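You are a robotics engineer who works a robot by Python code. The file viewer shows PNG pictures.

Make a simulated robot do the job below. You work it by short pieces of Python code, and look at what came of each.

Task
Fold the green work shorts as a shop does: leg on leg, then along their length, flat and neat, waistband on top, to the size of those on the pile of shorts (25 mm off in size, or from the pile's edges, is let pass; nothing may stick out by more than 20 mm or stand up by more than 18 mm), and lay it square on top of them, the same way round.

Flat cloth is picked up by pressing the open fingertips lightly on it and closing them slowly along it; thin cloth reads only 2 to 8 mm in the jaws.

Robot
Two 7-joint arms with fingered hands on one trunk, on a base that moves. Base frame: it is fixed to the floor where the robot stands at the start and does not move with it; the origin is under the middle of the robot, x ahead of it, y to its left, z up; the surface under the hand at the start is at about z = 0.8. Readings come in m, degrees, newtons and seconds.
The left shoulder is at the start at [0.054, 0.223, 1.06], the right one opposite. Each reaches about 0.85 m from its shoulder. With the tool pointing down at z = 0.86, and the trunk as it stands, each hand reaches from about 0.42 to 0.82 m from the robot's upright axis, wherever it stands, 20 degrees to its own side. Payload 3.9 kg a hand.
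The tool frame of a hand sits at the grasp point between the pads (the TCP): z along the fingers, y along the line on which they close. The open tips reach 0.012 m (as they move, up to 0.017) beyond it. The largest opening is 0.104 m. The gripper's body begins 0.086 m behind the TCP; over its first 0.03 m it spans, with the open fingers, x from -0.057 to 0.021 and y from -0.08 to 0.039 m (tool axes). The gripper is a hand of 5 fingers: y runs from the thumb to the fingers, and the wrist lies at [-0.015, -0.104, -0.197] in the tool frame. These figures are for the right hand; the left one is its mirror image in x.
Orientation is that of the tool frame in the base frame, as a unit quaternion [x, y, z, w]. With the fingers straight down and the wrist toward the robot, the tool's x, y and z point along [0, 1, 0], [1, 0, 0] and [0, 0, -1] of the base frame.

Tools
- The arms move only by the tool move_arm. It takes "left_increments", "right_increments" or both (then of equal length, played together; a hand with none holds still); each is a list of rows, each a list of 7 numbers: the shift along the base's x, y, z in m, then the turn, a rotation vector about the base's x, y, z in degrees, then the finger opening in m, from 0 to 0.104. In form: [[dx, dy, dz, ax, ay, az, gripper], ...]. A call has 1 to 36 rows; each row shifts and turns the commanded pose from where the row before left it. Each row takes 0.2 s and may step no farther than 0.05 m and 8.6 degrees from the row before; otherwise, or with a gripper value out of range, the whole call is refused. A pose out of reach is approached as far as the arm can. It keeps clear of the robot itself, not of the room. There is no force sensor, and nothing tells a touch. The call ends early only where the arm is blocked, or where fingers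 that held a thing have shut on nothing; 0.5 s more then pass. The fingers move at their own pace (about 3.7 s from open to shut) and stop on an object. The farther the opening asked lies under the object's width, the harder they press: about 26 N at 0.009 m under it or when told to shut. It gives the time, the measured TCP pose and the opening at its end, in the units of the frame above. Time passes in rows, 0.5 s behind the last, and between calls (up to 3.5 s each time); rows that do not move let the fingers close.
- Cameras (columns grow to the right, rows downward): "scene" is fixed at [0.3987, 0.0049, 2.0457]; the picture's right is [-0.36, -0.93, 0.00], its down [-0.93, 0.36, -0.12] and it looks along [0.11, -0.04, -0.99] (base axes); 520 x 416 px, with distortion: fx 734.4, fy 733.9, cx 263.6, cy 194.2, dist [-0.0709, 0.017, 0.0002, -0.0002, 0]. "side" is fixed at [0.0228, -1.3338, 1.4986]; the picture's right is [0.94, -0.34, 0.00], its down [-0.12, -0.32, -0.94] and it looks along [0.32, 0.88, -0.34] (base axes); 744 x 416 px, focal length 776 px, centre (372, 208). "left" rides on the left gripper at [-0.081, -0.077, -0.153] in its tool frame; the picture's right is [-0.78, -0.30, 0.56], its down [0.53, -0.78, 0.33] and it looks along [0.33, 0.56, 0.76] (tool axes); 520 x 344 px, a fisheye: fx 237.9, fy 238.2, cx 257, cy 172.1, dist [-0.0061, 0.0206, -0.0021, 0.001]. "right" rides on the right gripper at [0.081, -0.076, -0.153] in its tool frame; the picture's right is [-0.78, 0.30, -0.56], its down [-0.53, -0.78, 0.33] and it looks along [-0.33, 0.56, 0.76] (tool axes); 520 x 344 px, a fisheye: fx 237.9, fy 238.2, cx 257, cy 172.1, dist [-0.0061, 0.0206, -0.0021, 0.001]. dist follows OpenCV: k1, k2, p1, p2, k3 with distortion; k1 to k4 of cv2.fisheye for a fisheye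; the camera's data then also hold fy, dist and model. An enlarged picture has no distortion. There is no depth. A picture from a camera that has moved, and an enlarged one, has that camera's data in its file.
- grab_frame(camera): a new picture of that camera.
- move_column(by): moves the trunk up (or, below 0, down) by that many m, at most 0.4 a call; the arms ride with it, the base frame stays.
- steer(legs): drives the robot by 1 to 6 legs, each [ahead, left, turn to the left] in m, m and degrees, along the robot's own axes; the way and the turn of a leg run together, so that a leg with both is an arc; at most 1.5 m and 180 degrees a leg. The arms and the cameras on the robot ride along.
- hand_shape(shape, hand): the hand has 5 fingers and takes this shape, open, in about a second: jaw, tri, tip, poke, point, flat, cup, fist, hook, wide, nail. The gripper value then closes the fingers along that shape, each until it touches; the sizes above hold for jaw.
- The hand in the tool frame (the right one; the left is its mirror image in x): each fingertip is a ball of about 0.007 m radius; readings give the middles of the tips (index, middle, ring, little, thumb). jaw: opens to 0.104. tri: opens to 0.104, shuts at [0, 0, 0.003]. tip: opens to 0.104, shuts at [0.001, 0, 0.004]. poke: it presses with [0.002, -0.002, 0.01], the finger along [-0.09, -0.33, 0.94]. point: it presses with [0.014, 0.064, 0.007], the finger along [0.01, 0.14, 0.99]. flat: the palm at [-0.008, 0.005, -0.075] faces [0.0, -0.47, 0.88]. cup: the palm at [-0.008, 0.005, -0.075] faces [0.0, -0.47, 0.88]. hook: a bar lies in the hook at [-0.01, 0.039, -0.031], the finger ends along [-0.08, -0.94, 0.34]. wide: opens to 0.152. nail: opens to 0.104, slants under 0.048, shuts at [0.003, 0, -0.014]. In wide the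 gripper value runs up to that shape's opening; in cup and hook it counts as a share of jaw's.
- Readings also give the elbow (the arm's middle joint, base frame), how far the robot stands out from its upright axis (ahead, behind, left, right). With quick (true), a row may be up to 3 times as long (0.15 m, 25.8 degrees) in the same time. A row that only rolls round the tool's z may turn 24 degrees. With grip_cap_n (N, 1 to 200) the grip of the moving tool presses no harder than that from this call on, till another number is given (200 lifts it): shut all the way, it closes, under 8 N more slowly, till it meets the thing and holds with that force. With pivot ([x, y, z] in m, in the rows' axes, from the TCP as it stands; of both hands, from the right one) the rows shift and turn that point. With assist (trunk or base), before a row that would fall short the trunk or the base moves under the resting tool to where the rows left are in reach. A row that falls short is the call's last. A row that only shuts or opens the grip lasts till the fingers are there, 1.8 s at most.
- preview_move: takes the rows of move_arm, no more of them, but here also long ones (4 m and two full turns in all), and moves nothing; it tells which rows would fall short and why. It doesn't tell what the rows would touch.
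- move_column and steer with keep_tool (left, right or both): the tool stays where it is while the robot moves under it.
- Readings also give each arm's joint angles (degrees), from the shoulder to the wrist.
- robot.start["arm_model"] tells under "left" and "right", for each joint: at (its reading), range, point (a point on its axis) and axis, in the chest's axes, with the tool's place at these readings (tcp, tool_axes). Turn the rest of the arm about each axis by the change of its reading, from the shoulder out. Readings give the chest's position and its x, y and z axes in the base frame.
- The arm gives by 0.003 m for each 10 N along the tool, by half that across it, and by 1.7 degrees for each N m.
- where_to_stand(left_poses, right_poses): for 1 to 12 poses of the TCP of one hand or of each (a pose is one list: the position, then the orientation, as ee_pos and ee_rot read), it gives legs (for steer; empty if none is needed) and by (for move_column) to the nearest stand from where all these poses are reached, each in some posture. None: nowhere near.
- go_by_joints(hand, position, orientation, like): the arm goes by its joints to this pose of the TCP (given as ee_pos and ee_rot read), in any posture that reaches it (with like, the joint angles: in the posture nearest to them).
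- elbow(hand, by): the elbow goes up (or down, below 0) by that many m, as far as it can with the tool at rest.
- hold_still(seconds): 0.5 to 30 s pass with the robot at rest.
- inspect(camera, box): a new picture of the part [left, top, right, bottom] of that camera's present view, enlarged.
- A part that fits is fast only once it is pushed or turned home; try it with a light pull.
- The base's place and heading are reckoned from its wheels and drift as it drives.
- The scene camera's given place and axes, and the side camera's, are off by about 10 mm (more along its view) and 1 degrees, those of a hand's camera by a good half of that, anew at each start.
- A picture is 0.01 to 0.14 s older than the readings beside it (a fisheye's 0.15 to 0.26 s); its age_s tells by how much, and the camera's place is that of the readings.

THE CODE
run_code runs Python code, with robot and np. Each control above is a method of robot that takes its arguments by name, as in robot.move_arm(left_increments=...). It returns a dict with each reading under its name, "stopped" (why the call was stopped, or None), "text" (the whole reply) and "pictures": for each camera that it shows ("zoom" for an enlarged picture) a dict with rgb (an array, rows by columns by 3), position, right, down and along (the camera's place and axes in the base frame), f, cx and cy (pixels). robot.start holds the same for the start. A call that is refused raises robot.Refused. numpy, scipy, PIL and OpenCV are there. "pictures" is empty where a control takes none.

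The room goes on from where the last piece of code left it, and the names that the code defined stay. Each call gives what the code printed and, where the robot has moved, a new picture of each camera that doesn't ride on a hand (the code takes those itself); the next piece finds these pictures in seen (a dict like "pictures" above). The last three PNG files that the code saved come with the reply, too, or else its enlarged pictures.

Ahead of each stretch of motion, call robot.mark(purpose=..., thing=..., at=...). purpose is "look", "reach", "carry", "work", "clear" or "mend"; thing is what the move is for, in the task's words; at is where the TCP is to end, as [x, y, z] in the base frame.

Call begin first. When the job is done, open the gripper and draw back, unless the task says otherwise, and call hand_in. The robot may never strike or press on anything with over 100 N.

Request:
begin()

```text
The code runs in /workdir/runs/start0.
t: 0.0
left_ee_pos: [0.5528, 0.198, 1.1127]
left_ee_rot: [0.707, 0.707, -0.001, 0.0]
left_width: 0.1037
left_shape: jaw
left_fingertips: [[-0.0062, 0.0579, 0.0029], [0.0118, 0.0585, 0.0044], [0.0277, 0.0602, 0.0004], [0.043, 0.0563, -0.0193], [0.0003, -0.0589, 0.0014]]
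left_joint angles: [119.1, 41.2, -71.9, 92.1, 77.7, -97.1, 48.2]
left_elbow: [0.295, 0.425, 1.155]
right_ee_pos: [0.4226, -0.2756, 1.0501]
right_ee_rot: [0.707, 0.707, -0.001, 0.001]
right_width: 0.1037
right_shape: jaw
right_fingertips: [[0.0056, 0.0581, 0.0038], [-0.0113, 0.0597, 0.0045], [-0.0277, 0.0583, -0.0005], [-0.0428, 0.0562, -0.0184], [0.0005, -0.0591, 0.0019]]
right_joint angles: [4.2, 124.2, 29.0, 124.4, 102.1, -62.0, 51.7]
right_elbow: [0.088, -0.489, 1.25]
trunk travel left (down, up): [-0.183, 0.208]
robot x, y, heading: [-0.0015, 0.0004, -0.0]
stands out: [0.63, 0.42, 0.5, 0.57]
chest position: [0.0162, -0.0004, 1.0652]
chest axes: [[0.9877, 0.0001, -0.1561], [0.0, 1.0, 0.0004], [0.1561, -0.0004, 0.9877]]
at 0 s; pictures: scene, side
```

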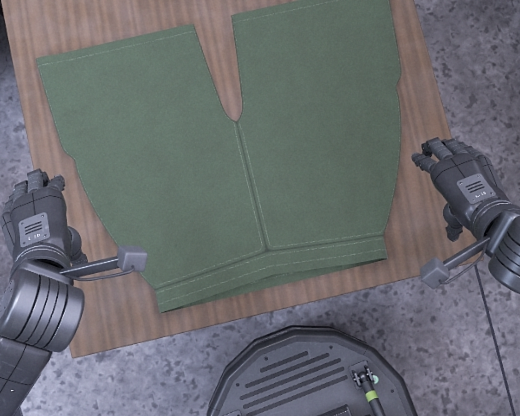

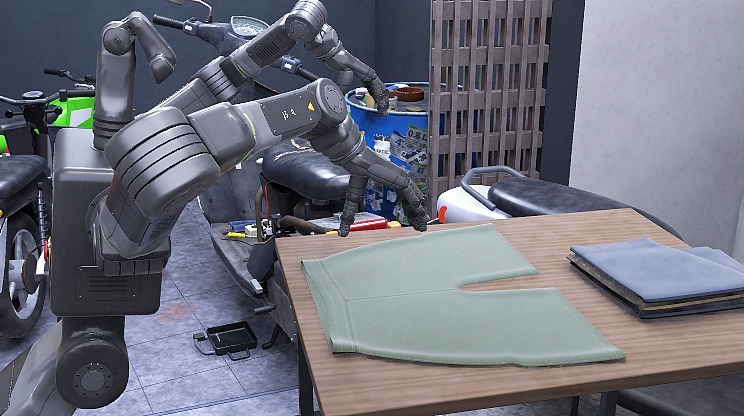

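```python
import numpy as np, cv2, json
from PIL import Image
print(robot.start.keys())
for k,v in robot.start['pictures'].items():
    print(k, {a:(b if a!='rgb' else b.shape) for a,b in v.items()})
print(robot.start['arm_model'])
print(robot.start['text'])
l=robot.grab_frame(camera='left'); r=robot.grab_frame(camera='right')
for d in (l,r):
    for k,v in d['pictures'].items():
        print(k, {a:(b if a!='rgb' else b.shape) for a,b in v.items()})
Image.fromarray(l['pictures']['left']['rgb']).resize((1040,688)).save('l.png')
Image.fromarray(r['pictures']['right']['rgb']).resize((1040,688)).save('r.png')
z=robot.inspect(camera='side', box=[540,200,744,340])
print({a:(b if a!='rgb' else b.shape) for a,b in z['pictures']['zoom'].items()})
Image.fromarray(z['pictures']['zoom']['rgb']).save('z.png')
```

```text
dict_keys(['stopped', 'text', 't', 'left_ee_pos', 'left_ee_rot', 'left_width', 'left_shape', 'left_fingertips', 'left_joint angles', 'left_elbow', 'right_ee_pos', 'right_ee_rot', 'right_width', 'right_shape', 'right_fingertips', 'right_joint angles', 'right_elbow', 'trunk travel left (down, up)', 'robot x, y, heading', 'stands out', 'chest position', 'chest axes', 'pictures', 'arm_model'])
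scene {'position': array([0.3987, 0.0049, 2.0457]), 'right': array([-0.3588, -0.9334,  0.    ]), 'down': array([-0.9266,  0.3562, -0.1209]), 'along': array([ 0.1128, -0.0434, -0.9927]), 'f': 734.4, 'cx': 263.6, 'cy': 194.2, 'fy': 733.9, 'dist': array([-0.0709,  0.017 ,  0.0002, -0.0002,  0.    ]), 'model': 'radial', 'age_s': 0.03, 'rgb': (416, 520, 3)}
right {'position': array([ 0.346 , -0.1935,  1.2035]), 'right': array([ 0.2963, -0.775 ,  0.5583]), 'down': array([-0.7774, -0.5352, -0.3304]), 'along': array([ 0.5549, -0.336 , -0.761 ]), 'f': 237.9, 'cx': 257.0, 'cy': 172.1, 'fy': 238.2, 'dist': array([-0.0061,  0.0206, -0.0021,  0.001 ]), 'model': 'fisheye', 'age_s': 0.186, 'rgb': (344, 520, 3)}
left {'position': array([0.4763, 0.1173, 1.2659]), 'right': array([-0.2972, -0.7781, -0.5534]), 'down': array([-0.7776,  0.5336, -0.3326]), 'along': array([ 0.5542,  0.3314, -0.7635]), 'f': 237.9, 'cx': 257.0, 'cy': 172.1, 'fy': 238.2, 'dist': array([-0.0061,  0.0206, -0.0021,  0.001 ]), 'model': 'fisheye', 'age_s': 0.203, 'rgb': (344, 520, 3)}
side {'position': array([ 0.0228, -1.3338,  1.4986]), 'right': array([ 0.9388, -0.3446,  0.    ]), 'down': array([-0.1156, -0.315 , -0.942 ]), 'along': array([ 0.3246,  0.8843, -0.3356]), 'f': 776.3, 'cx': 372.0, 'cy': 208.0, 'age_s': 0.018, 'rgb': (416, 744, 3)}
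{'left': {'at': [119.1, 41.24, -71.85, 92.15, 77.68, -97.09, 48.23], 'range': [[-66.0, 170.0], [-23.0, 147.0], [-147.0, 147.0], [2.0, 144.0], [-164.0, 164.0], [-115.0, 115.0], [-172.0, 172.0]], 'point': [[0.0386, 0.154, 0.0004], [0.0386, 0.2235, 0.0004], [0.1031, 0.2883, 0.0364], [0.2616, 0.4252, 0.1319], [0.3109, 0.3664, 0.1942], [0.387, 0.2145, 0.31], [0.4266, 0.2144, 0.2718]], 'axis': [[-0.0001, -1.0, 0.0004], [-0.4874, 0.0004, 0.8732], [-0.6566, -0.6594, -0.3662], [0.6424, -0.2345, -0.7296], [-0.3703, 0.7385, -0.5634], [-0.5184, -0.6676, -0.5343], [-0.7192, 0.0024, 0.6948]], 'slides': [False, False, False, False, False, False, False], 'tcp': [0.521, 0.1989, 0.1316], 'tool_axes': [[0.0003, 1.0, -0.0031], [0.9877, 0.0002, 0.1563], [0.1563, -0.0031, -0.9877]]}, 'right': {'at': [4.16, 124.19, 28.99, 124.4, 102.06, -61.95, 51.68], 'range': [[-66.0, 170.0], [-23.0, 147.0], [-147.0, 147.0], [2.0, 144.0], [-164.0, 164.0], [-115.0, 115.0], [-172.0, 172.0]], 'point': [[0.0386, -0.1531, 0.0005], [0.0386, -0.2226, 0.0006], [0.0345, -0.3039, 0.0557], [0.0418, -0.4881, 0.1935], [0.1202, -0.4317, 0.2144], [0.268, -0.2894, 0.2281], [0.3076, -0.2895, 0.1899]], 'axis': [[-0.0001, -1.0, 0.0004], [-0.9973, 0.0, -0.0738], [-0.0415, -0.827, 0.5607], [-0.5367, 0.4918, 0.6857], [0.7188, 0.692, 0.0663], [0.5442, -0.6195, 0.5657], [0.7197, -0.0017, -0.6943]], 'slides': [False, False, False, False, False, False, False], 'tcp': [0.4022, -0.2748, 0.0496], 'tool_axes': [[0.0007, 1.0, -0.0017], [0.9876, -0.0004, 0.157], [0.157, -0.0018, -0.9876]]}}
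t: 0.0
left_ee_pos: [0.5528, 0.198, 1.1127]
left_ee_rot: [0.707, 0.707, -0.001, 0.0]
left_width: 0.1037
left_shape: jaw
left_fingertips: [[-0.0062, 0.0579, 0.0029], [0.0118, 0.0585, 0.0044], [0.0277, 0.0602, 0.0004], [0.043, 0.0563, -0.0193], [0.0003, -0.0589, 0.0014]]
left_joint angles: [119.1, 41.2, -71.9, 92.1, 77.7, -97.1, 48.2]
left_elbow: [0.295, 0.425, 1.155]
right_ee_pos: [0.4226, -0.2756, 1.0501]
right_ee_rot: [0.707, 0.707, -0.001, 0.001]
right_width: 0.1037
right_shape: jaw
right_fingertips: [[0.0056, 0.0581, 0.0038], [-0.0113, 0.0597, 0.0045], [-0.0277, 0.0583, -0.0005], [-0.0428, 0.0562, -0.0184], [0.0005, -0.0591, 0.0019]]
right_joint angles: [4.2, 124.2, 29.0, 124.4, 102.1, -62.0, 51.7]
right_elbow: [0.088, -0.489, 1.25]
trunk travel left (down, up): [-0.183, 0.208]
robot x, y, heading: [-0.0015, 0.0004, -0.0]
stands out: [0.63, 0.42, 0.5, 0.57]
chest position: [0.0162, -0.0004, 1.0652]
chest axes: [[0.9877, 0.0001, -0.1561], [0.0, 1.0, 0.0004], [0.1561, -0.0004, 0.9877]]
left {'position': array([0.4763, 0.1173, 1.2659]), 'right': array([-0.2972, -0.7781, -0.5534]), 'down': array([-0.7776,  0.5336, -0.3326]), 'along': array([ 0.5542,  0.3314, -0.7635]), 'f': 237.9, 'cx': 257.0, 'cy': 172.1, 'fy': 238.2, 'dist': array([-0.0061,  0.0206, -0.0021,  0.001 ]), 'model': 'fisheye', 'age_s': 0.203, 'rgb': (344, 520, 3)}
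right {'position': array([ 0.346 , -0.1935,  1.2035]), 'right': array([ 0.2963, -0.775 ,  0.5583]), 'down': array([-0.7774, -0.5352, -0.3304]), 'along': array([ 0.5549, -0.336 , -0.761 ]), 'f': 237.9, 'cx': 257.0, 'cy': 172.1, 'fy': 238.2, 'dist': array([-0.0061,  0.0206, -0.0021,  0.001 ]), 'model': 'fisheye', 'age_s': 0.186, 'rgb': (344, 520, 3)}
{'position': array([ 0.0228, -1.3338,  1.4986]), 'right': array([ 0.9388, -0.3446,  0.    ]), 'down': array([-0.1156, -0.315 , -0.942 ]), 'along': array([ 0.3246,  0.8843, -0.3356]), 'f': 2306.6, 'cx': -361.4, 'cy': 23.8, 'age_s': 0.018, 'rgb': (416, 744, 3)}
at 0 s; pictures: l.png, r.png, z.png
```

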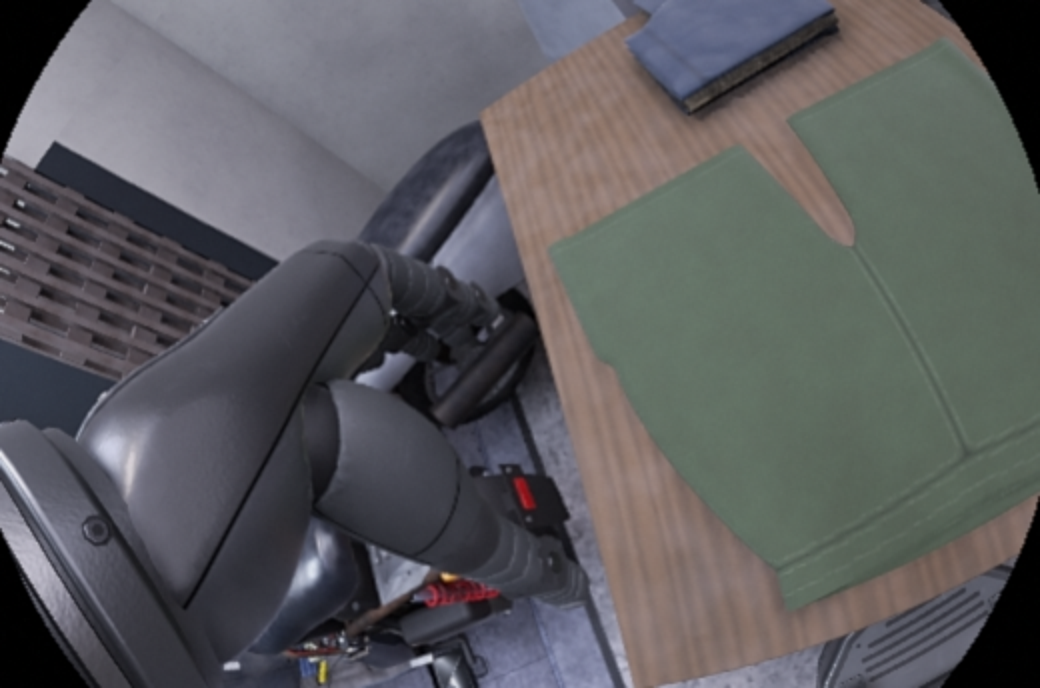

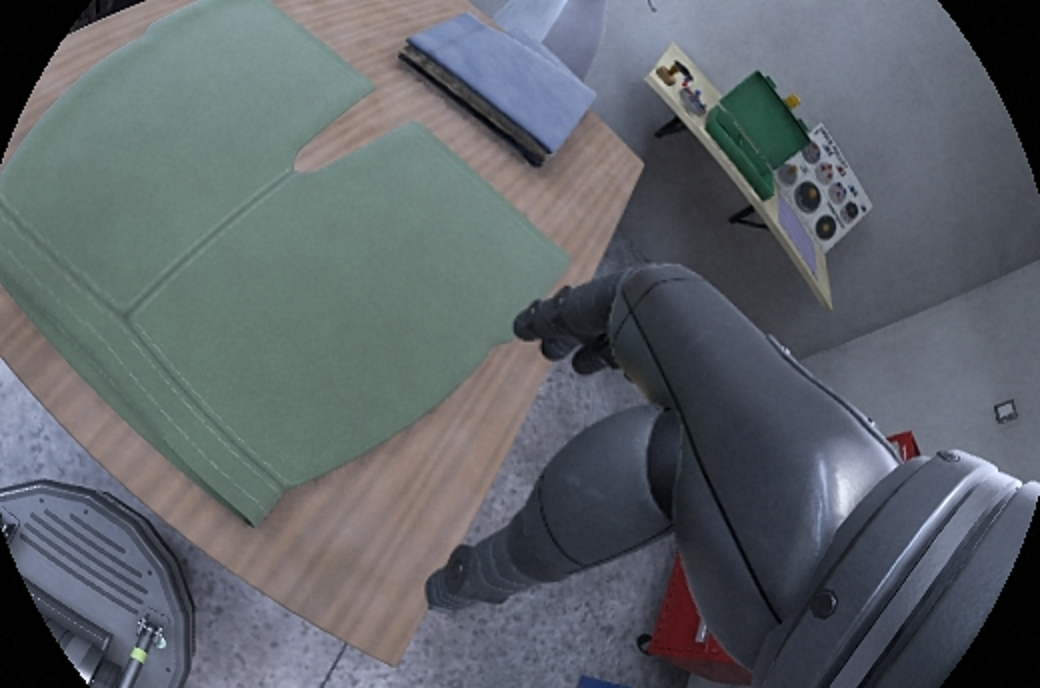

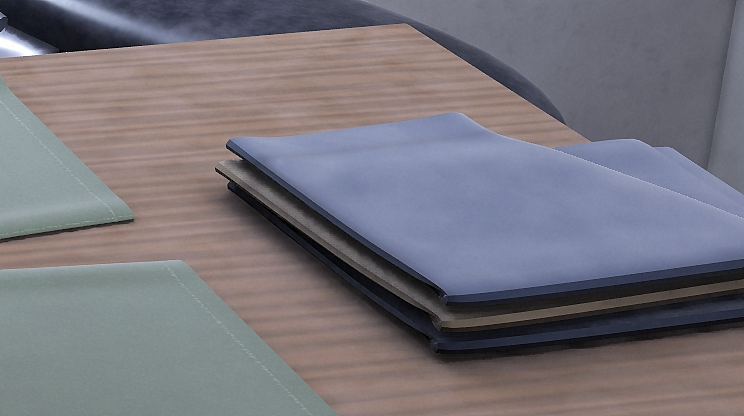

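```python
def proj(c,P):
    P=np.asarray(P,float); d=P-np.array(c['position'])
    x=d@np.array(c['right']); y=d@np.array(c['down']); z=d@np.array(c['along'])
    fx=c['f']; fy=c.get('fy',fx); m=c.get('model')
    if m=='fisheye':
        r=np.hypot(x,y); th=np.arctan2(r,z); k=c['dist']
        td=th*(1+k[0]*th**2+k[1]*th**4+k[2]*th**6+k[3]*th**8)
        a=x/np.maximum(r,1e-9)*td; b=y/np.maximum(r,1e-9)*td
    else:
        a=x/z; b=y/z
        if m=='radial':
            k1,k2,p1,p2,k3=c['dist']; r2=a*a+b*b; s=1+k1*r2+k2*r2**2+k3*r2**3
            a,b=a*s+2*p1*a*b+p2*(r2+2*a*a), b*s+p1*(r2+2*b*b)+2*p2*a*b
    return np.stack([fx*a+c['cx'],fy*b+c['cy']],-1)
def ray(c,uv):
    fx=c['f']; fy=c.get('fy',fx); m=c.get('model')
    K=np.array([[fx,0,c['cx']],[0,fy,c['cy']],[0,0,1.]])
    p=np.array(uv,float).reshape(1,1,2)
    if m=='fisheye':
        a=(uv[0]-c['cx'])/fx; b=(uv[1]-c['cy'])/fy; td=np.hypot(a,b); th=td; k=c['dist']
        for i in range(30): th=td/(1+k[0]*th**2+k[1]*th**4+k[2]*th**6+k[3]*th**8)
        v=np.array([a/td*np.sin(th),b/td*np.sin(th),np.cos(th)])
    else:
        if m=='radial': a,b=cv2.undistortPoints(p,K,np.array(c['dist']))[0,0]
        else: a=(uv[0]-c['cx'])/fx; b=(uv[1]-c['cy'])/fy
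        v=np.array([a,b,1.])
    d=v[0]*np.array(c['right'])+v[1]*np.array(c['down'])+v[2]*np.array(c['along'])
    return d/np.linalg.norm(d)
def onz(c,uv,z):
    d=ray(c,uv); o=np.array(c['position']); return o+d*(z-o[2])/d[2]
def tri(obs):
    A=np.zeros((3,3)); b=np.zeros(3)
    for c,uv in obs:
        d=ray(c,uv); M=np.eye(3)-np.outer(d,d); A+=M; b+=M@np.array(c['position'])
    p=np.linalg.solve(A,b)
    return p,[float(np.linalg.norm(np.cross(p-np.array(c['position']),ray(c,uv)))) for c,uv in obs]
def topdown(c,z,xr=(0.25,1.35),yr=(-0.6,0.5),s=800,grid=0.1,lab=True):
    W=int(round((yr[1]-yr[0])*s)); H=int(round((xr[1]-xr[0])*s))
    U,V=np.meshgrid(np.arange(W),np.arange(H))
    P=np.stack([xr[1]-V/s, yr[1]-U/s, np.full(U.shape,z)],-1)
    uv=proj(c,P).astype(np.float32)
    im=cv2.remap(np.ascontiguousarray(c['rgb']),uv[...,0],uv[...,1],cv2.INTER_CUBIC)
    if grid:
        ov=im.copy()
        for x in np.arange(np.ceil(xr[0]/grid-1e-6)*grid,xr[1]+1e-6,grid):
            v=int(round((xr[1]-x)*s)); cv2.line(ov,(0,v),(W,v),(255,255,0),1)
        for y in np.arange(np.ceil(yr[0]/grid-1e-6)*grid,yr[1]+1e-6,grid):
            u=int(round((yr[1]-y)*s)); cv2.line(ov,(u,0),(u,H),(255,255,0),1)
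        im=cv2.addWeighted(ov,0.3,im,0.7,0)
        for x in np.arange(np.ceil(xr[0]/grid-1e-6)*grid,xr[1]+1e-6,grid):
            v=int(round((xr[1]-x)*s)); cv2.putText(im,'%.2f'%x,(2,v-2),0,0.4,(255,255,0),1)
        for y in np.arange(np.ceil(yr[0]/grid-1e-6)*grid,yr[1]+1e-6,grid):
            u=int(round((yr[1]-y)*s)); cv2.putText(im,'%.2f'%y,(u+2,12),0,0.4,(255,255,0),1)
    return im
def save(im,n): Image.fromarray(np.ascontiguousarray(im)).save(n)
P0={k:v for k,v in robot.start['pictures'].items()}
save(np.hstack([topdown(P0['scene'],0.8),topdown(P0['side'],0.8)]),'a.png')
save(np.hstack([topdown(P0['left'],0.8),topdown(P0['right'],0.8)]),'b.png')
```

```text
at 0 s; pictures: a.png, b.png
```

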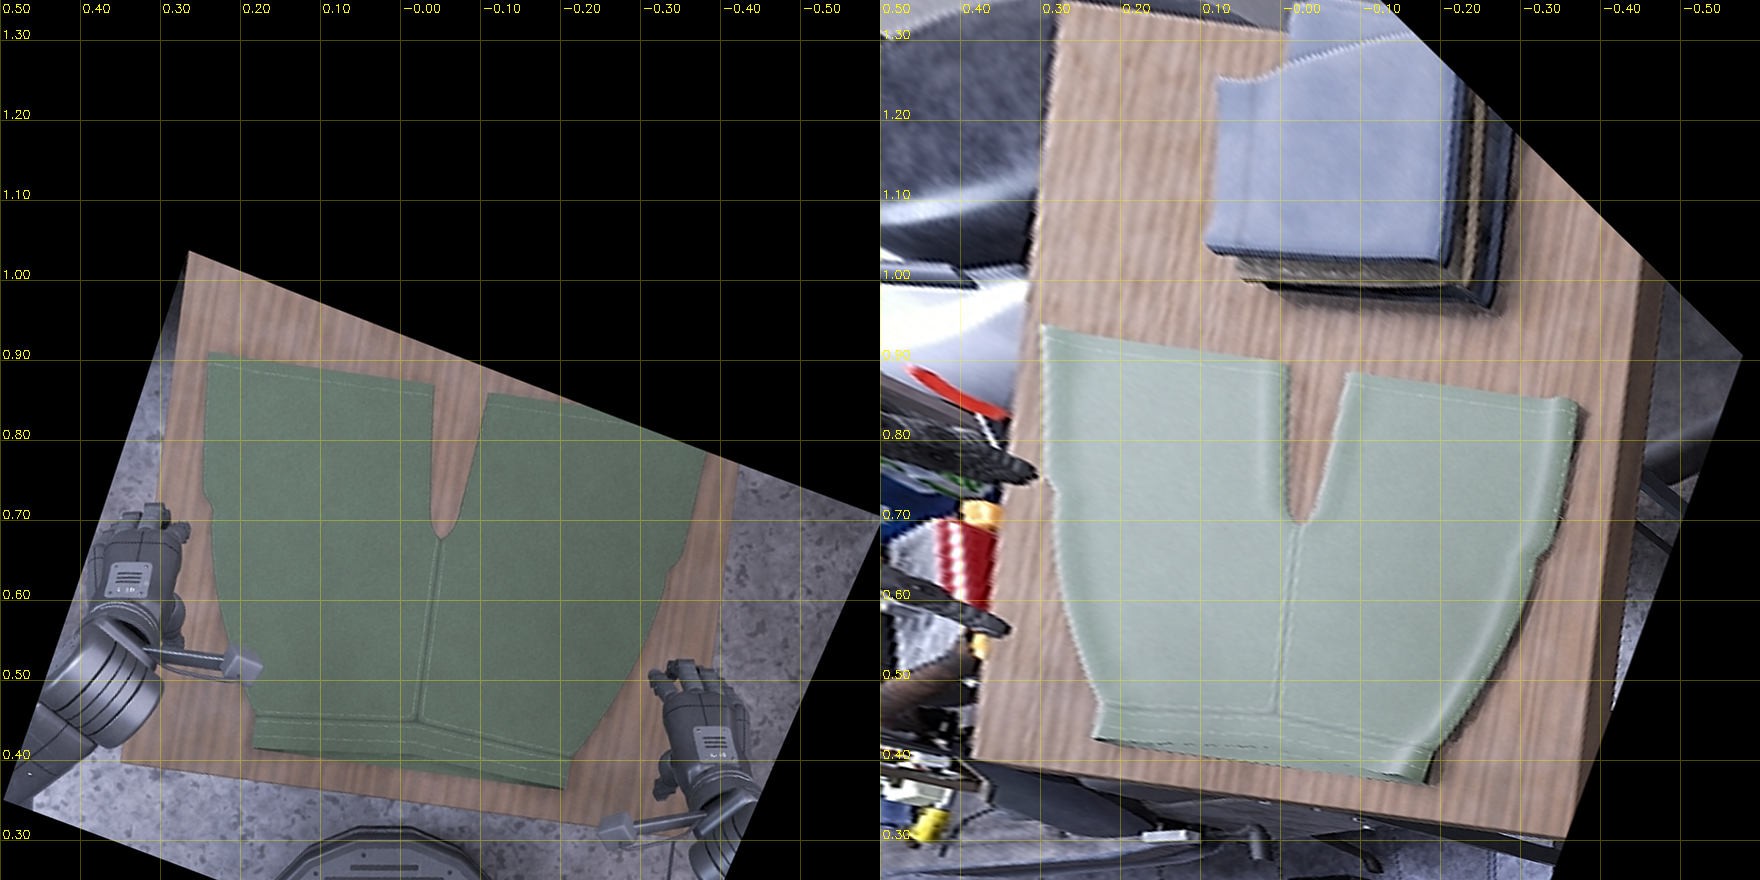

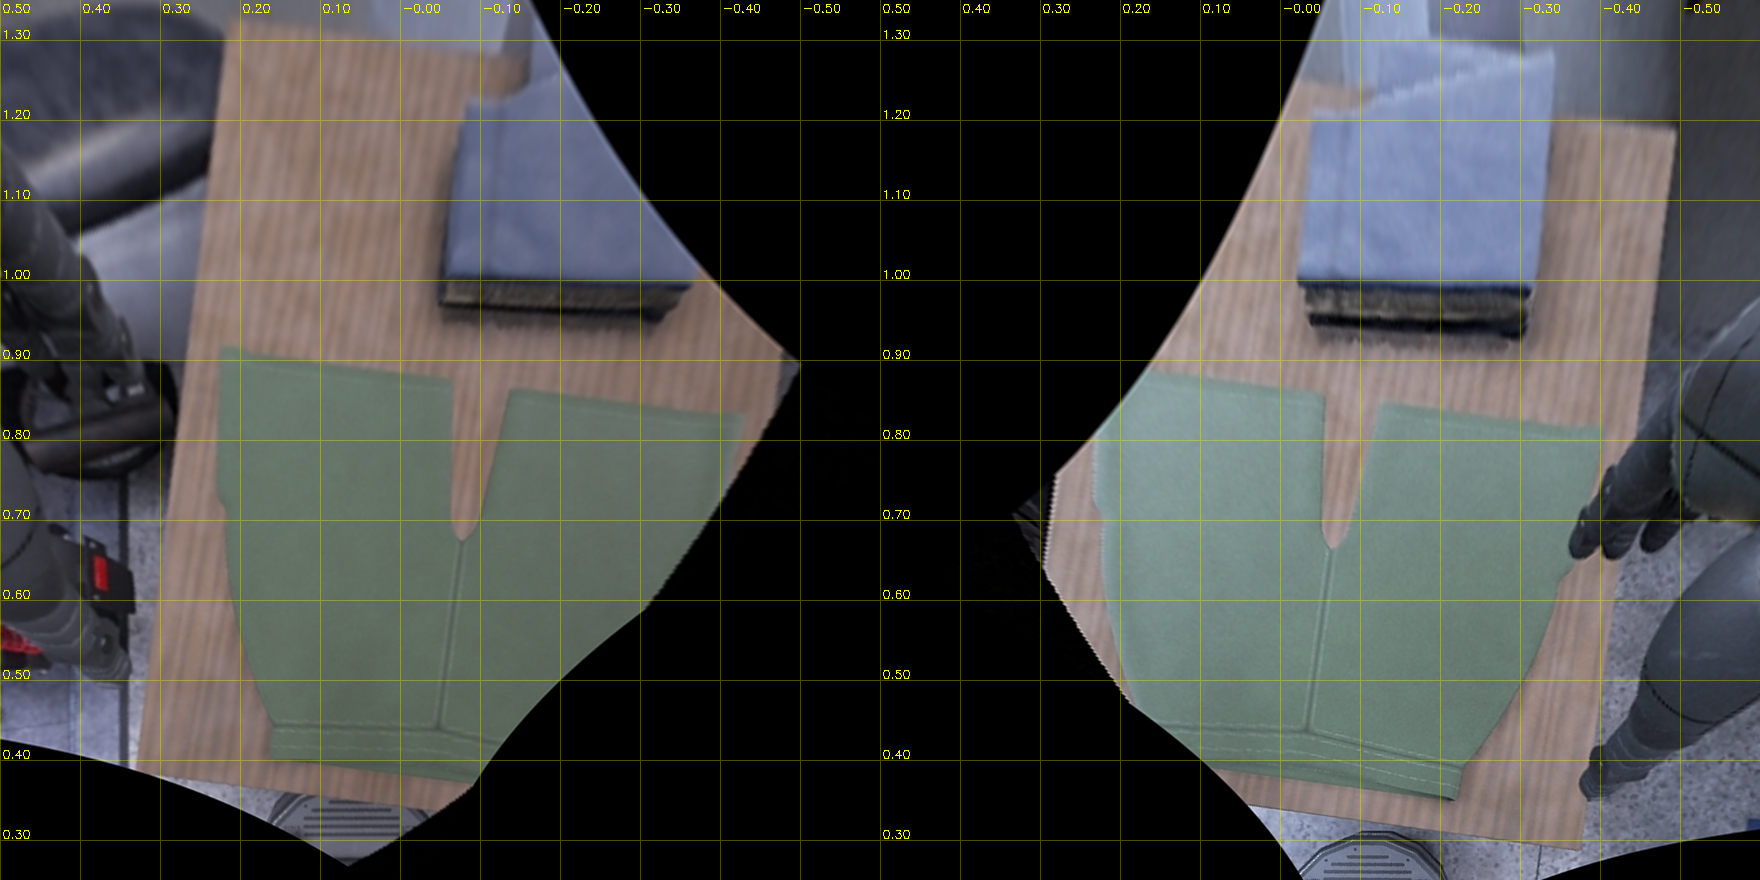

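```python
Z={}
def zoom(cam,box,name=None):
    z=robot.inspect(camera=cam, box=box)['pictures']['zoom']
    if name: Z[name]=z
    return z
a=zoom('side',[280,230,430,380],'s_waist'); b=zoom('side',[500,270,660,380],'s_hem'); c=zoom('side',[640,230,744,330],'s_pile')
save(a['rgb'],'a.png'); save(b['rgb'],'b.png'); save(c['rgb'],'c.png')
print(a['rgb'].shape,b['rgb'].shape,c['rgb'].shape)
```

```text
(416, 744, 3) (416, 744, 3) (416, 744, 3)
at 0 s; pictures: a.png, b.png, c.png
```

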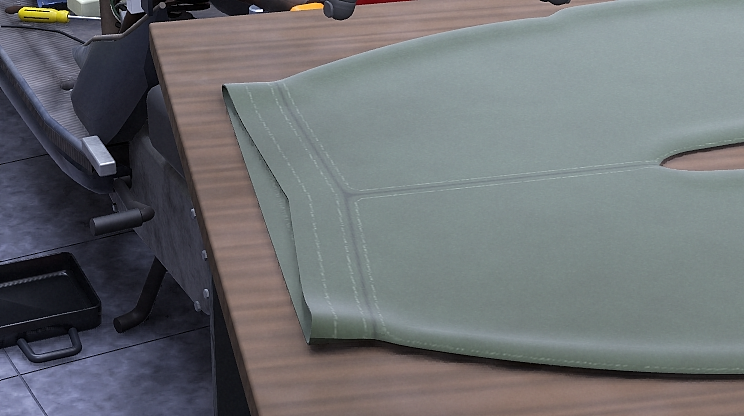

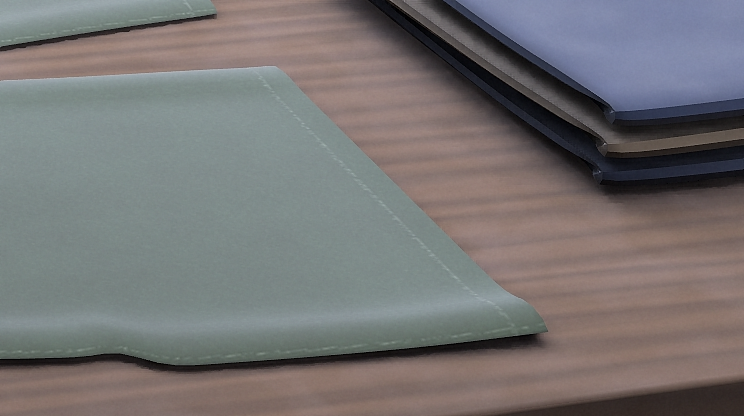

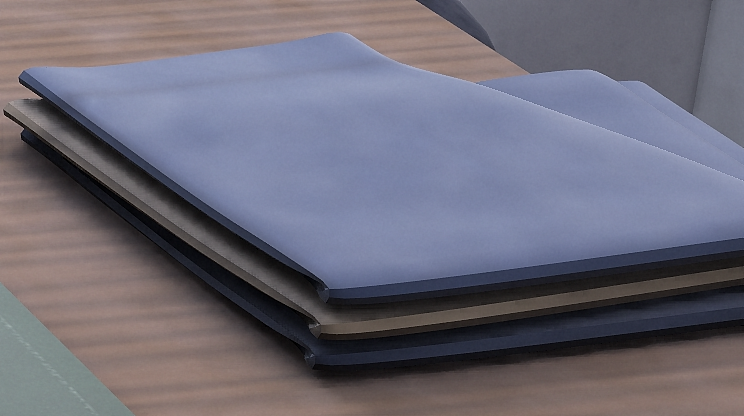

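```python
a=zoom('right',[185,0,325,95],'r_pile'); b=zoom('left',[295,0,435,75],'l_pile'); c=zoom('scene',[140,200,400,330],'sc_waist')
for im,n in ((a,'a.png'),(b,'b.png'),(c,'c.png')):
    save(cv2.resize(im['rgb'],None,fx=2,fy=2,interpolation=cv2.INTER_CUBIC),n)
    print({k:(v if k!='rgb' else v.shape) for k,v in im.items()})
```

```text
{'position': array([ 0.346 , -0.1935,  1.2035]), 'right': array([ 0.2963, -0.775 ,  0.5583]), 'down': array([-0.7774, -0.5352, -0.3304]), 'along': array([ 0.5549, -0.336 , -0.761 ]), 'f': 700.3, 'cx': 267.9, 'cy': 697.0, 'age_s': 0.186, 'rgb': (520, 520, 3)}
{'position': array([0.4763, 0.1173, 1.2659]), 'right': array([-0.2972, -0.7781, -0.5534]), 'down': array([-0.7776,  0.5336, -0.3326]), 'along': array([ 0.5542,  0.3314, -0.7635]), 'f': 513.8, 'cx': -88.1, 'cy': 665.2, 'age_s': 0.203, 'rgb': (520, 520, 3)}
{'position': array([0.3987, 0.0049, 2.0457]), 'right': array([-0.3588, -0.9334,  0.    ]), 'down': array([-0.9266,  0.3562, -0.1209]), 'along': array([ 0.1128, -0.0434, -0.9927]), 'f': 1462.0, 'cx': 247.0, 'cy': 66.8, 'age_s': 0.03, 'rgb': (417, 520, 3)}
at 0 s; pictures: a.png, b.png, c.png
```

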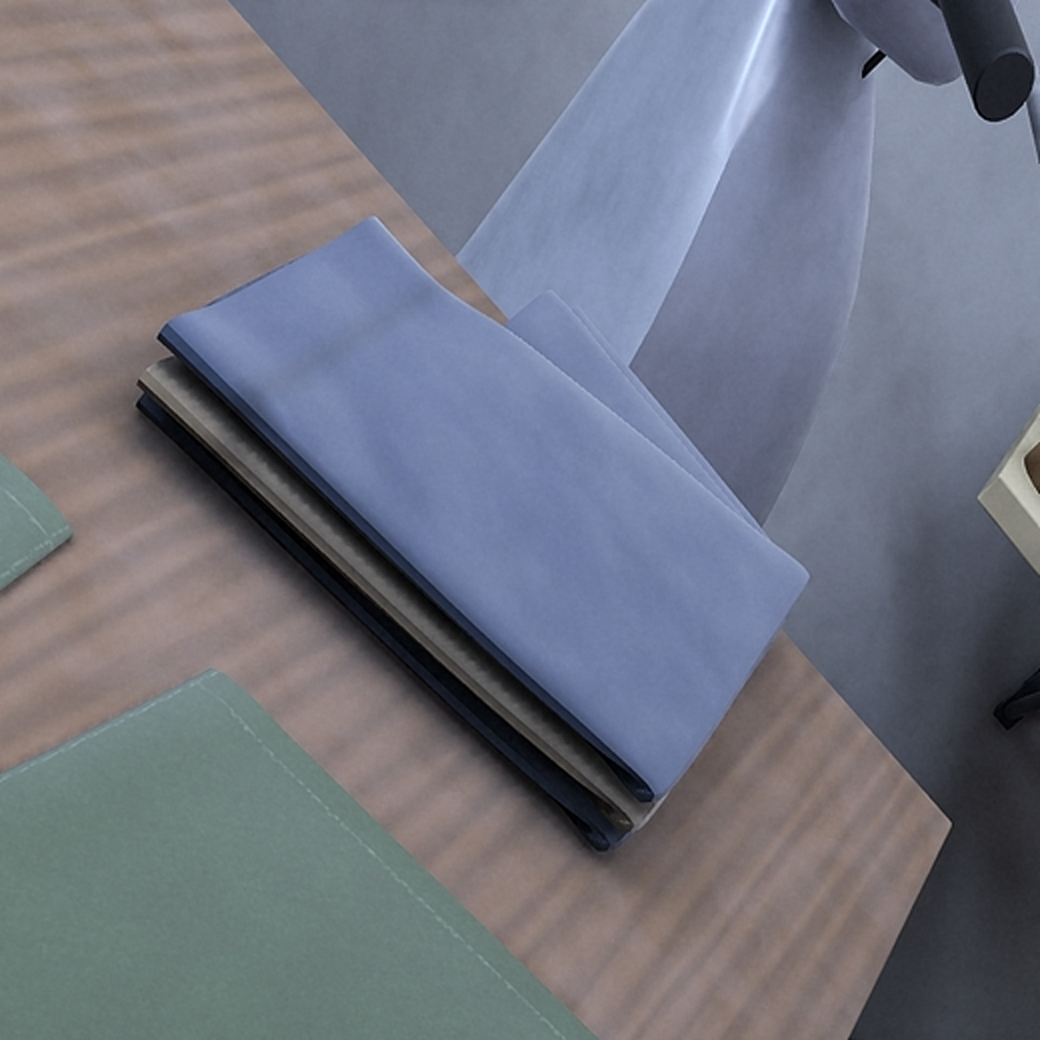

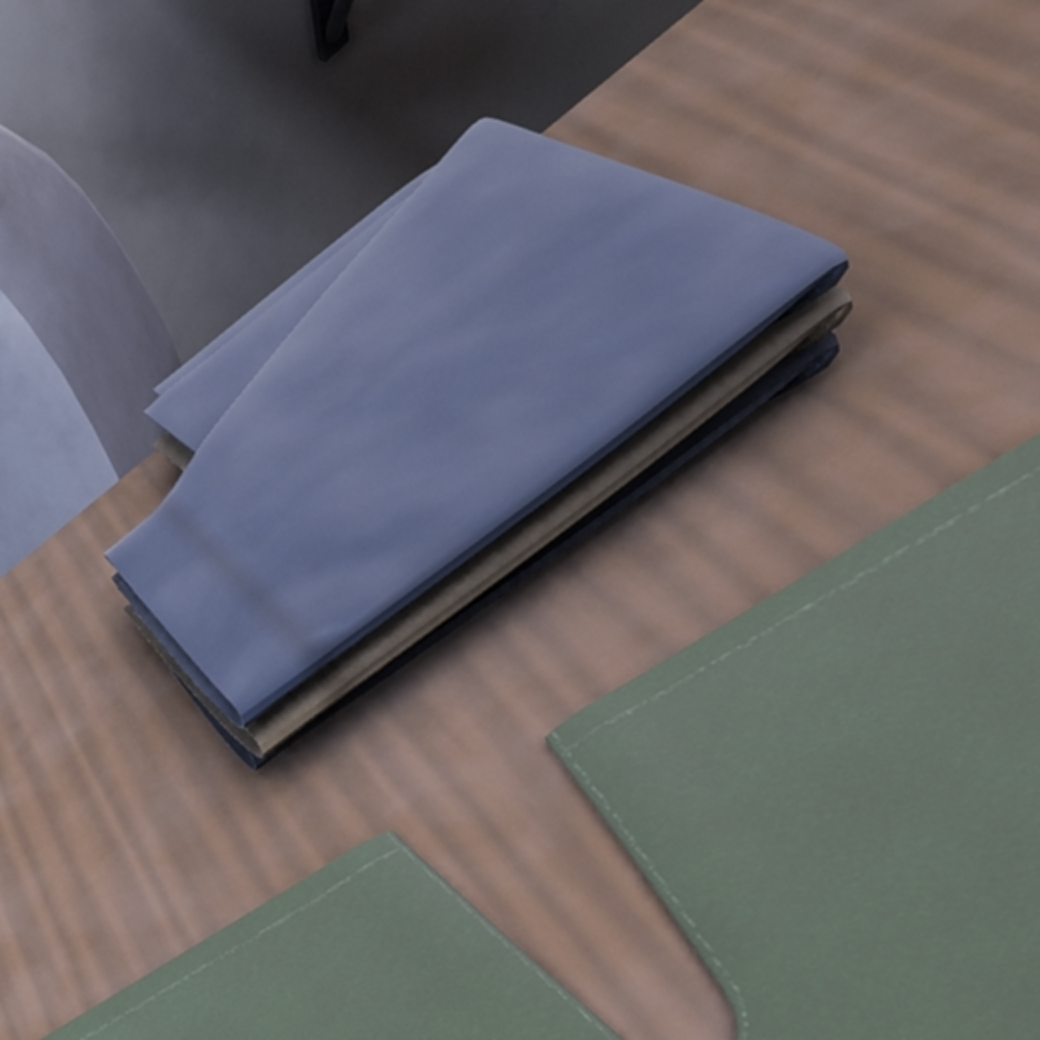

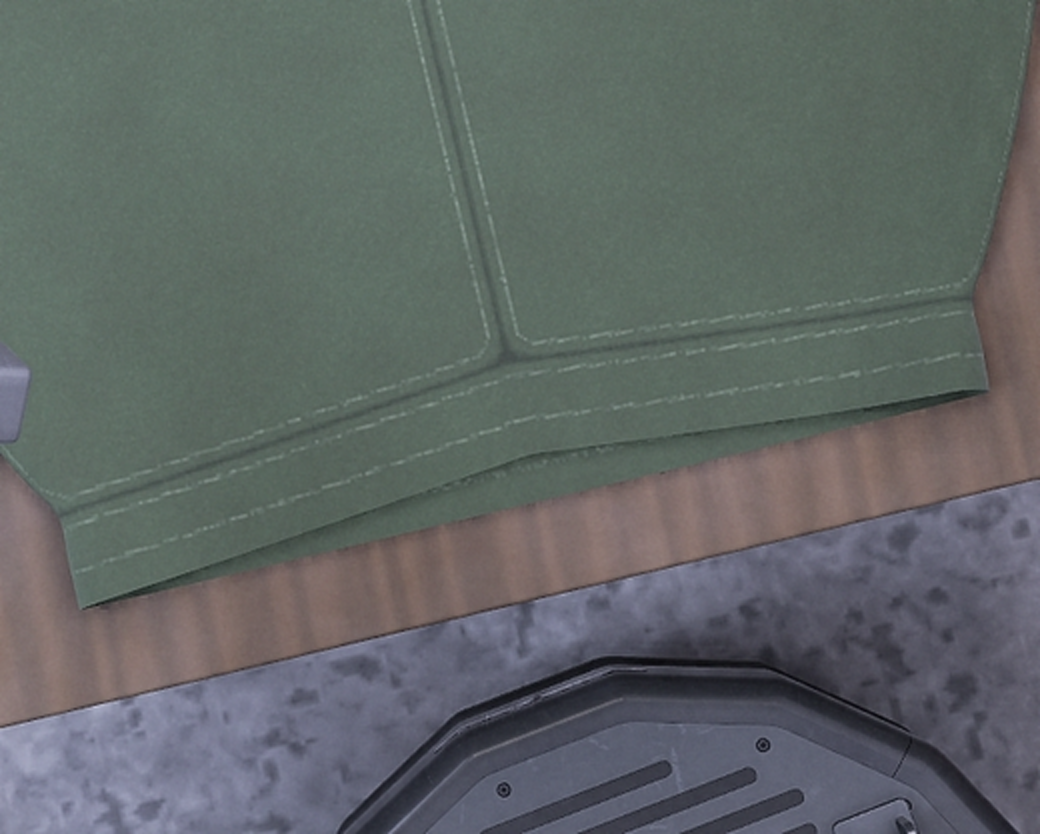

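```python
from scipy.spatial.transform import Rotation as Rot
S0=robot.start
def tips(st,h):
    R=Rot.from_quat(st[h+'_ee_rot']); return np.array(st[h+'_ee_pos'])+R.apply(st[h+'_fingertips'])
LM={'wL':(0.41,0.175,0.81),'wR':(0.36,-0.21,0.81),'T':(0.445,-0.028,0.81),'cr':(0.675,-0.058,0.81),'hLO':(0.905,0.235,0.805),'hLI':(0.87,-0.05,0.805),'hRI':(0.858,-0.118,0.805),'hRO':(0.825,-0.395,0.805),
'NL':(0.39,0.342,0.8),'NR':(0.297,-0.37,0.8),'FL':(1.33,0.225,0.8),'FR':(1.21,-0.485,0.8)}
SZ={'scene':(520,416),'side':(744,416),'left':(520,344),'right':(520,344)}
def crop_at(cam,P,half=30,c=None,out=300):
    c=c or P0[cam]
    uv=proj(c,P); W,H=SZ[cam]
    if not(-5<uv[0]<W+5 and -5<uv[1]<H+5): return None
    u=np.clip(uv[0],half,W-half); v=np.clip(uv[1],half,H-half)
    try: z=zoom(cam,[int(u-half),int(v-half),int(u+half),int(v+half)])
    except Exception as e:
        print(cam,e); return None
    q=proj(z,P); 
    u0=int(round(q[0]-out/2)); v0=int(round(q[1]-out/2))
    M=np.array([[1,0,-u0],[0,1,-v0]],float)
    z2=dict(z); z2['rgb']=cv2.warpAffine(z['rgb'],M,(out,out)); z2['cx']=z['cx']-u0; z2['cy']=z['cy']-v0
    return z2
def montage(items,n=4,out=300):
    rows=(len(items)+n-1)//n; im=np.zeros((rows*out,n*out,3),np.uint8)
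    for i,(k,z) in enumerate(items):
        t=z['rgb'].copy(); cv2.putText(t,k,(3,14),0,0.5,(255,255,0),1); cv2.rectangle(t,(0,0),(out-1,out-1),(0,0,0),1)
        im[(i//n)*out:(i//n+1)*out,(i%n)*out:(i%n+1)*out]=t
    return im
CR={}
for cam in SZ:
    CR[cam]=[]
    for k,P in LM.items():
        z=crop_at(cam,P,half=45 if cam in('side','scene') else 35)
        if z is not None: CR[cam].append((k,z))
    print(cam,[(k,round(z['f'])) for k,z in CR[cam]])
save(montage(CR['scene']),'a.png'); save(montage(CR['side']),'b.png')
```

```text
scene [('wL', 3366), ('wR', 3379), ('T', 3395), ('cr', 3389), ('hLO', 3328), ('hLI', 3360), ('hRI', 3366), ('NL', 3325), ('NR', 3363)]
side [('wL', 3588), ('wR', 3588), ('T', 3588), ('cr', 3588), ('hLO', 3588), ('hLI', 3588), ('hRI', 3588), ('hRO', 3588), ('NL', 3588), ('FL', 3588)]
left [('wL', 880), ('T', 570), ('cr', 945), ('hLO', 1666), ('hLI', 1142), ('hRI', 961), ('hRO', 330), ('NL', 1097), ('FL', 1318)]
right [('wR', 1042), ('T', 783), ('cr', 1148), ('hLI', 1075), ('hRI', 1229), ('hRO', 1633), ('NR', 1078), ('FR', 1330)]
at 0 s; pictures: a.png, b.png
```

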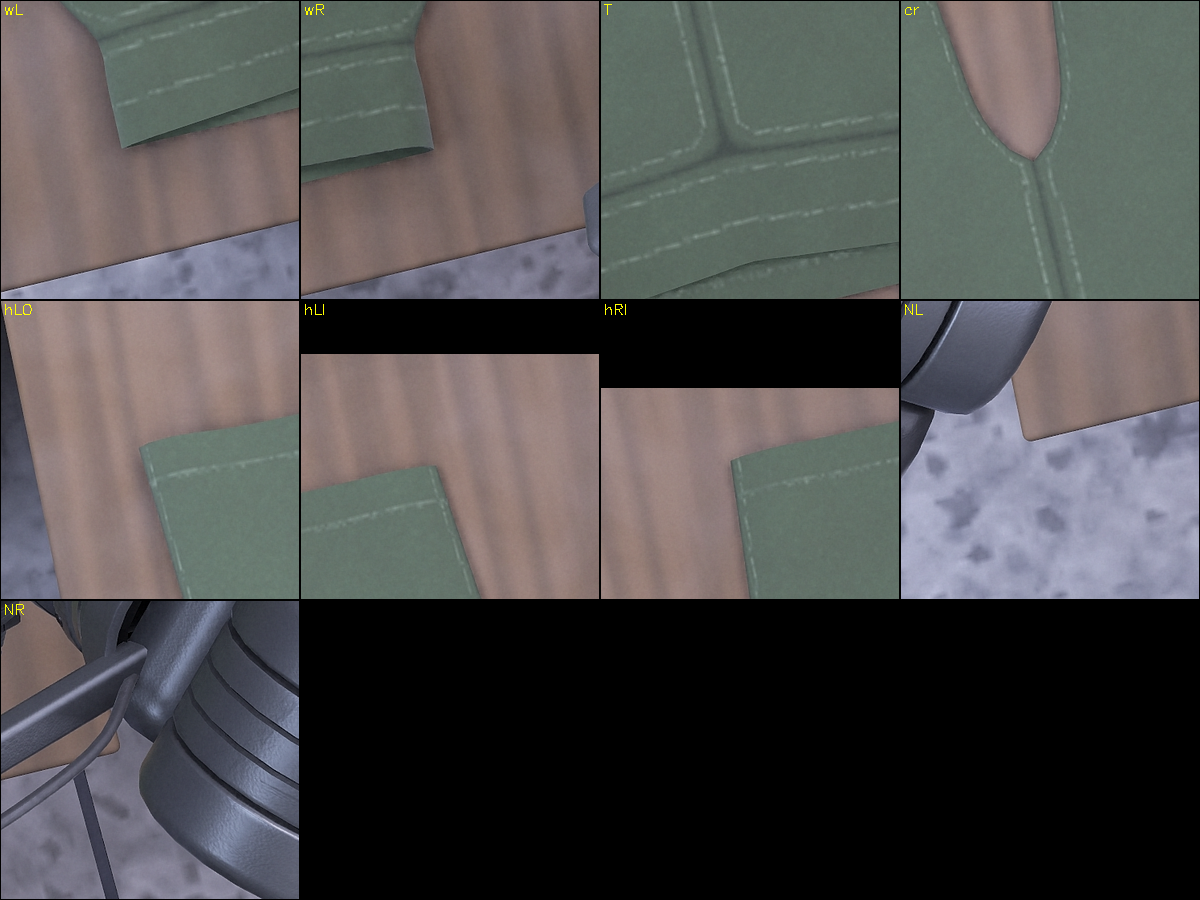

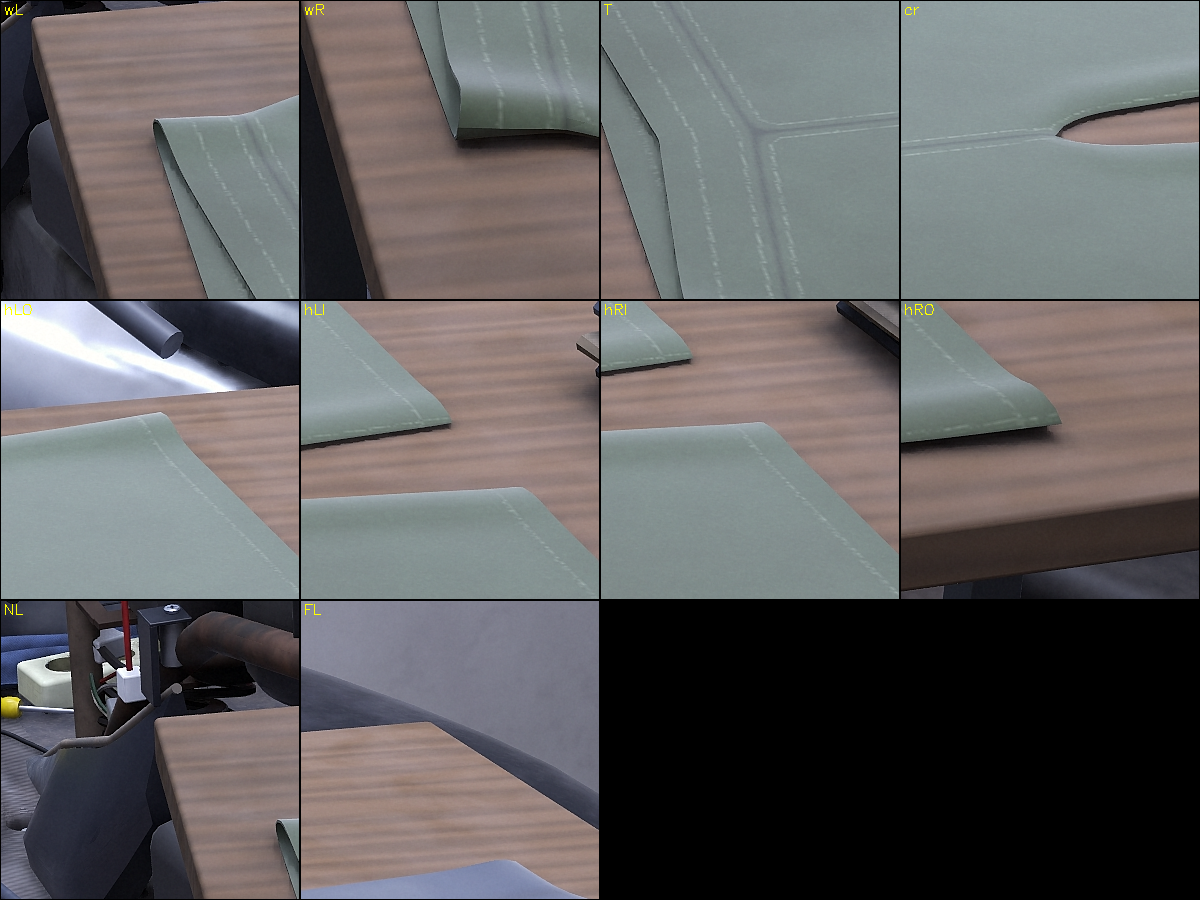

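```python
save(montage(CR['left']),'a.png'); save(montage(CR['right']),'b.png')
```

```text
at 0 s; pictures: a.png, b.png
```

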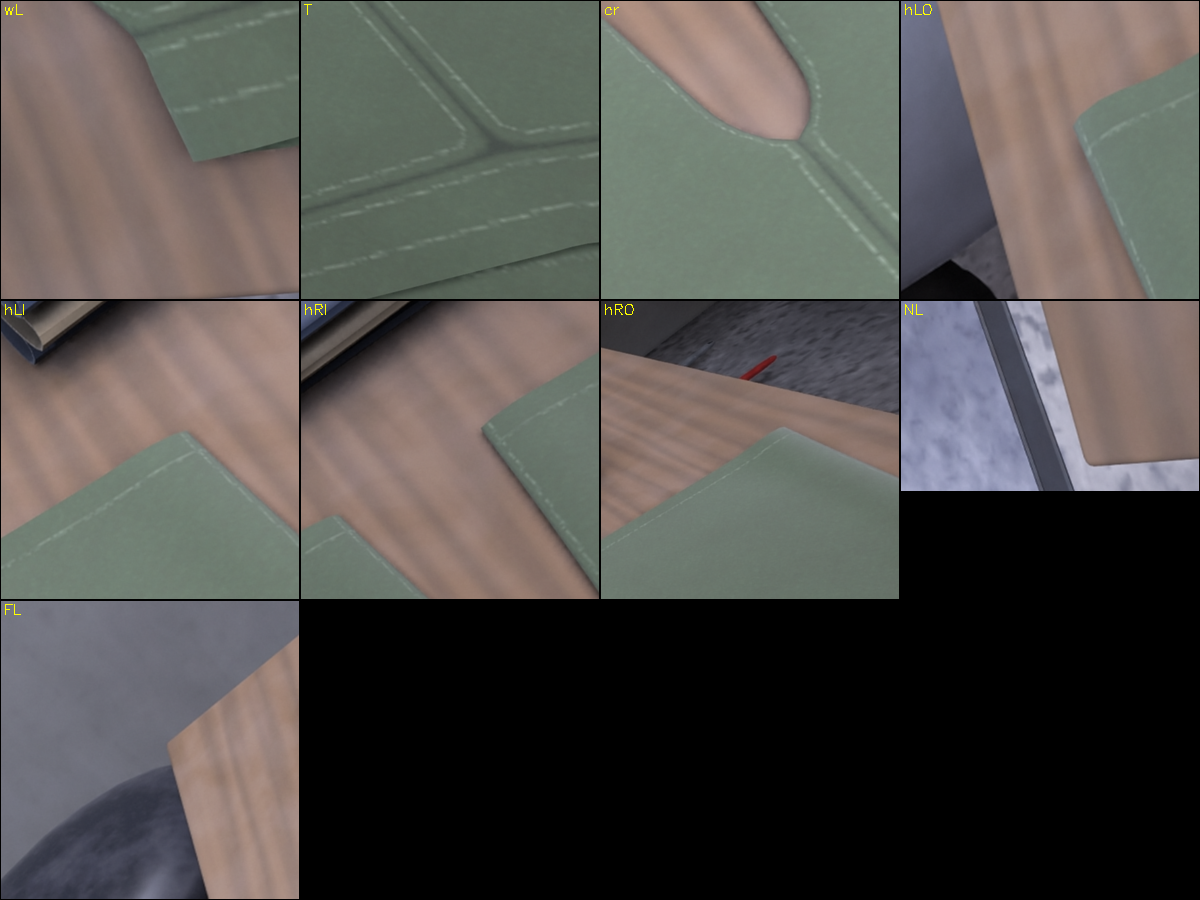

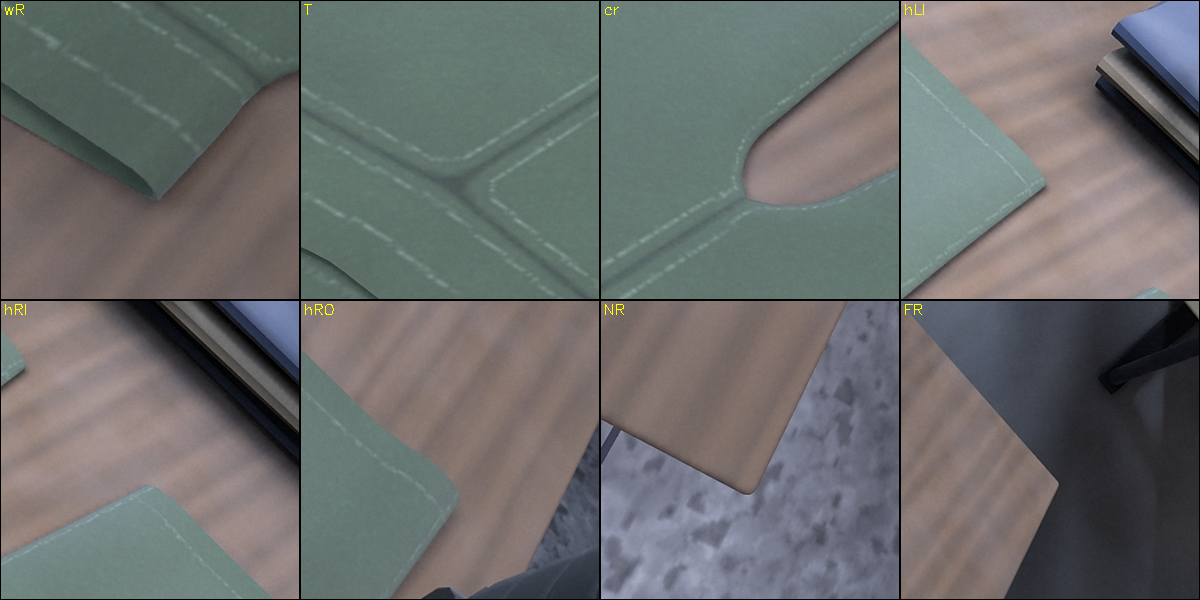

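```python
def pick(crs,d,n=4,out=300):
    o={}
    for i,(k,z) in enumerate(crs):
        if k in d: o[k]=(z,(d[k][0]-(i%n)*out,d[k][1]-(i//n)*out))
    return o
OB={}
OB['scene']=pick(CR['scene'],dict(wL=(122,148),wR=(433,149),T=(727,147),cr=(1034,160),hLO=(141,446),hLI=(437,466),hRI=(731,460),NL=(1026,442),NR=(121,752)))
OB['side']=pick(CR['side'],dict(wR=(458,130),T=(759,133),cr=(1056,135),hLI=(451,424),hRO=(1061,423),NL=(155,718),FL=(431,722)))
OB['left']=pick(CR['left'],dict(wL=(194,162),T=(493,146),cr=(799,140),hLO=(1074,125),hLI=(189,432),hRI=(482,429),NL=(1088,466),FL=(166,744)))
OB['right']=pick(CR['right'],dict(wR=(158,200),T=(456,184),cr=(747,198),hLI=(1047,184),hRI=(153,485),hRO=(459,497),NR=(753,497),FR=(1060,484)))
TC=[]
for cam,hs in (('scene',('left','right')),('side',('left','right')),('left',('left',)),('right',('right',))):
    for h in hs:
        T=tips(S0,h)
        for j in (0,4):
            z=crop_at(cam,T[j],half=45)
            if z is None: continue
            z=dict(z); z['raw']=z['rgb']; t=z['rgb'].copy()
            t=np.clip((t/255.)**0.6*255,0,255).astype(np.uint8)
            for p in T:
                q=proj(z,p); d=(p-z['position'])@z['along']
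                cv2.circle(t,(int(round(q[0])),int(round(q[1]))),int(z['f']*0.007/d),(255,0,0),1)
            z['rgb']=t; TC.append((cam+' '+h+str(j),z))
save(montage(TC),'a.png')
```

```text
at 0 s; pictures: a.png
```

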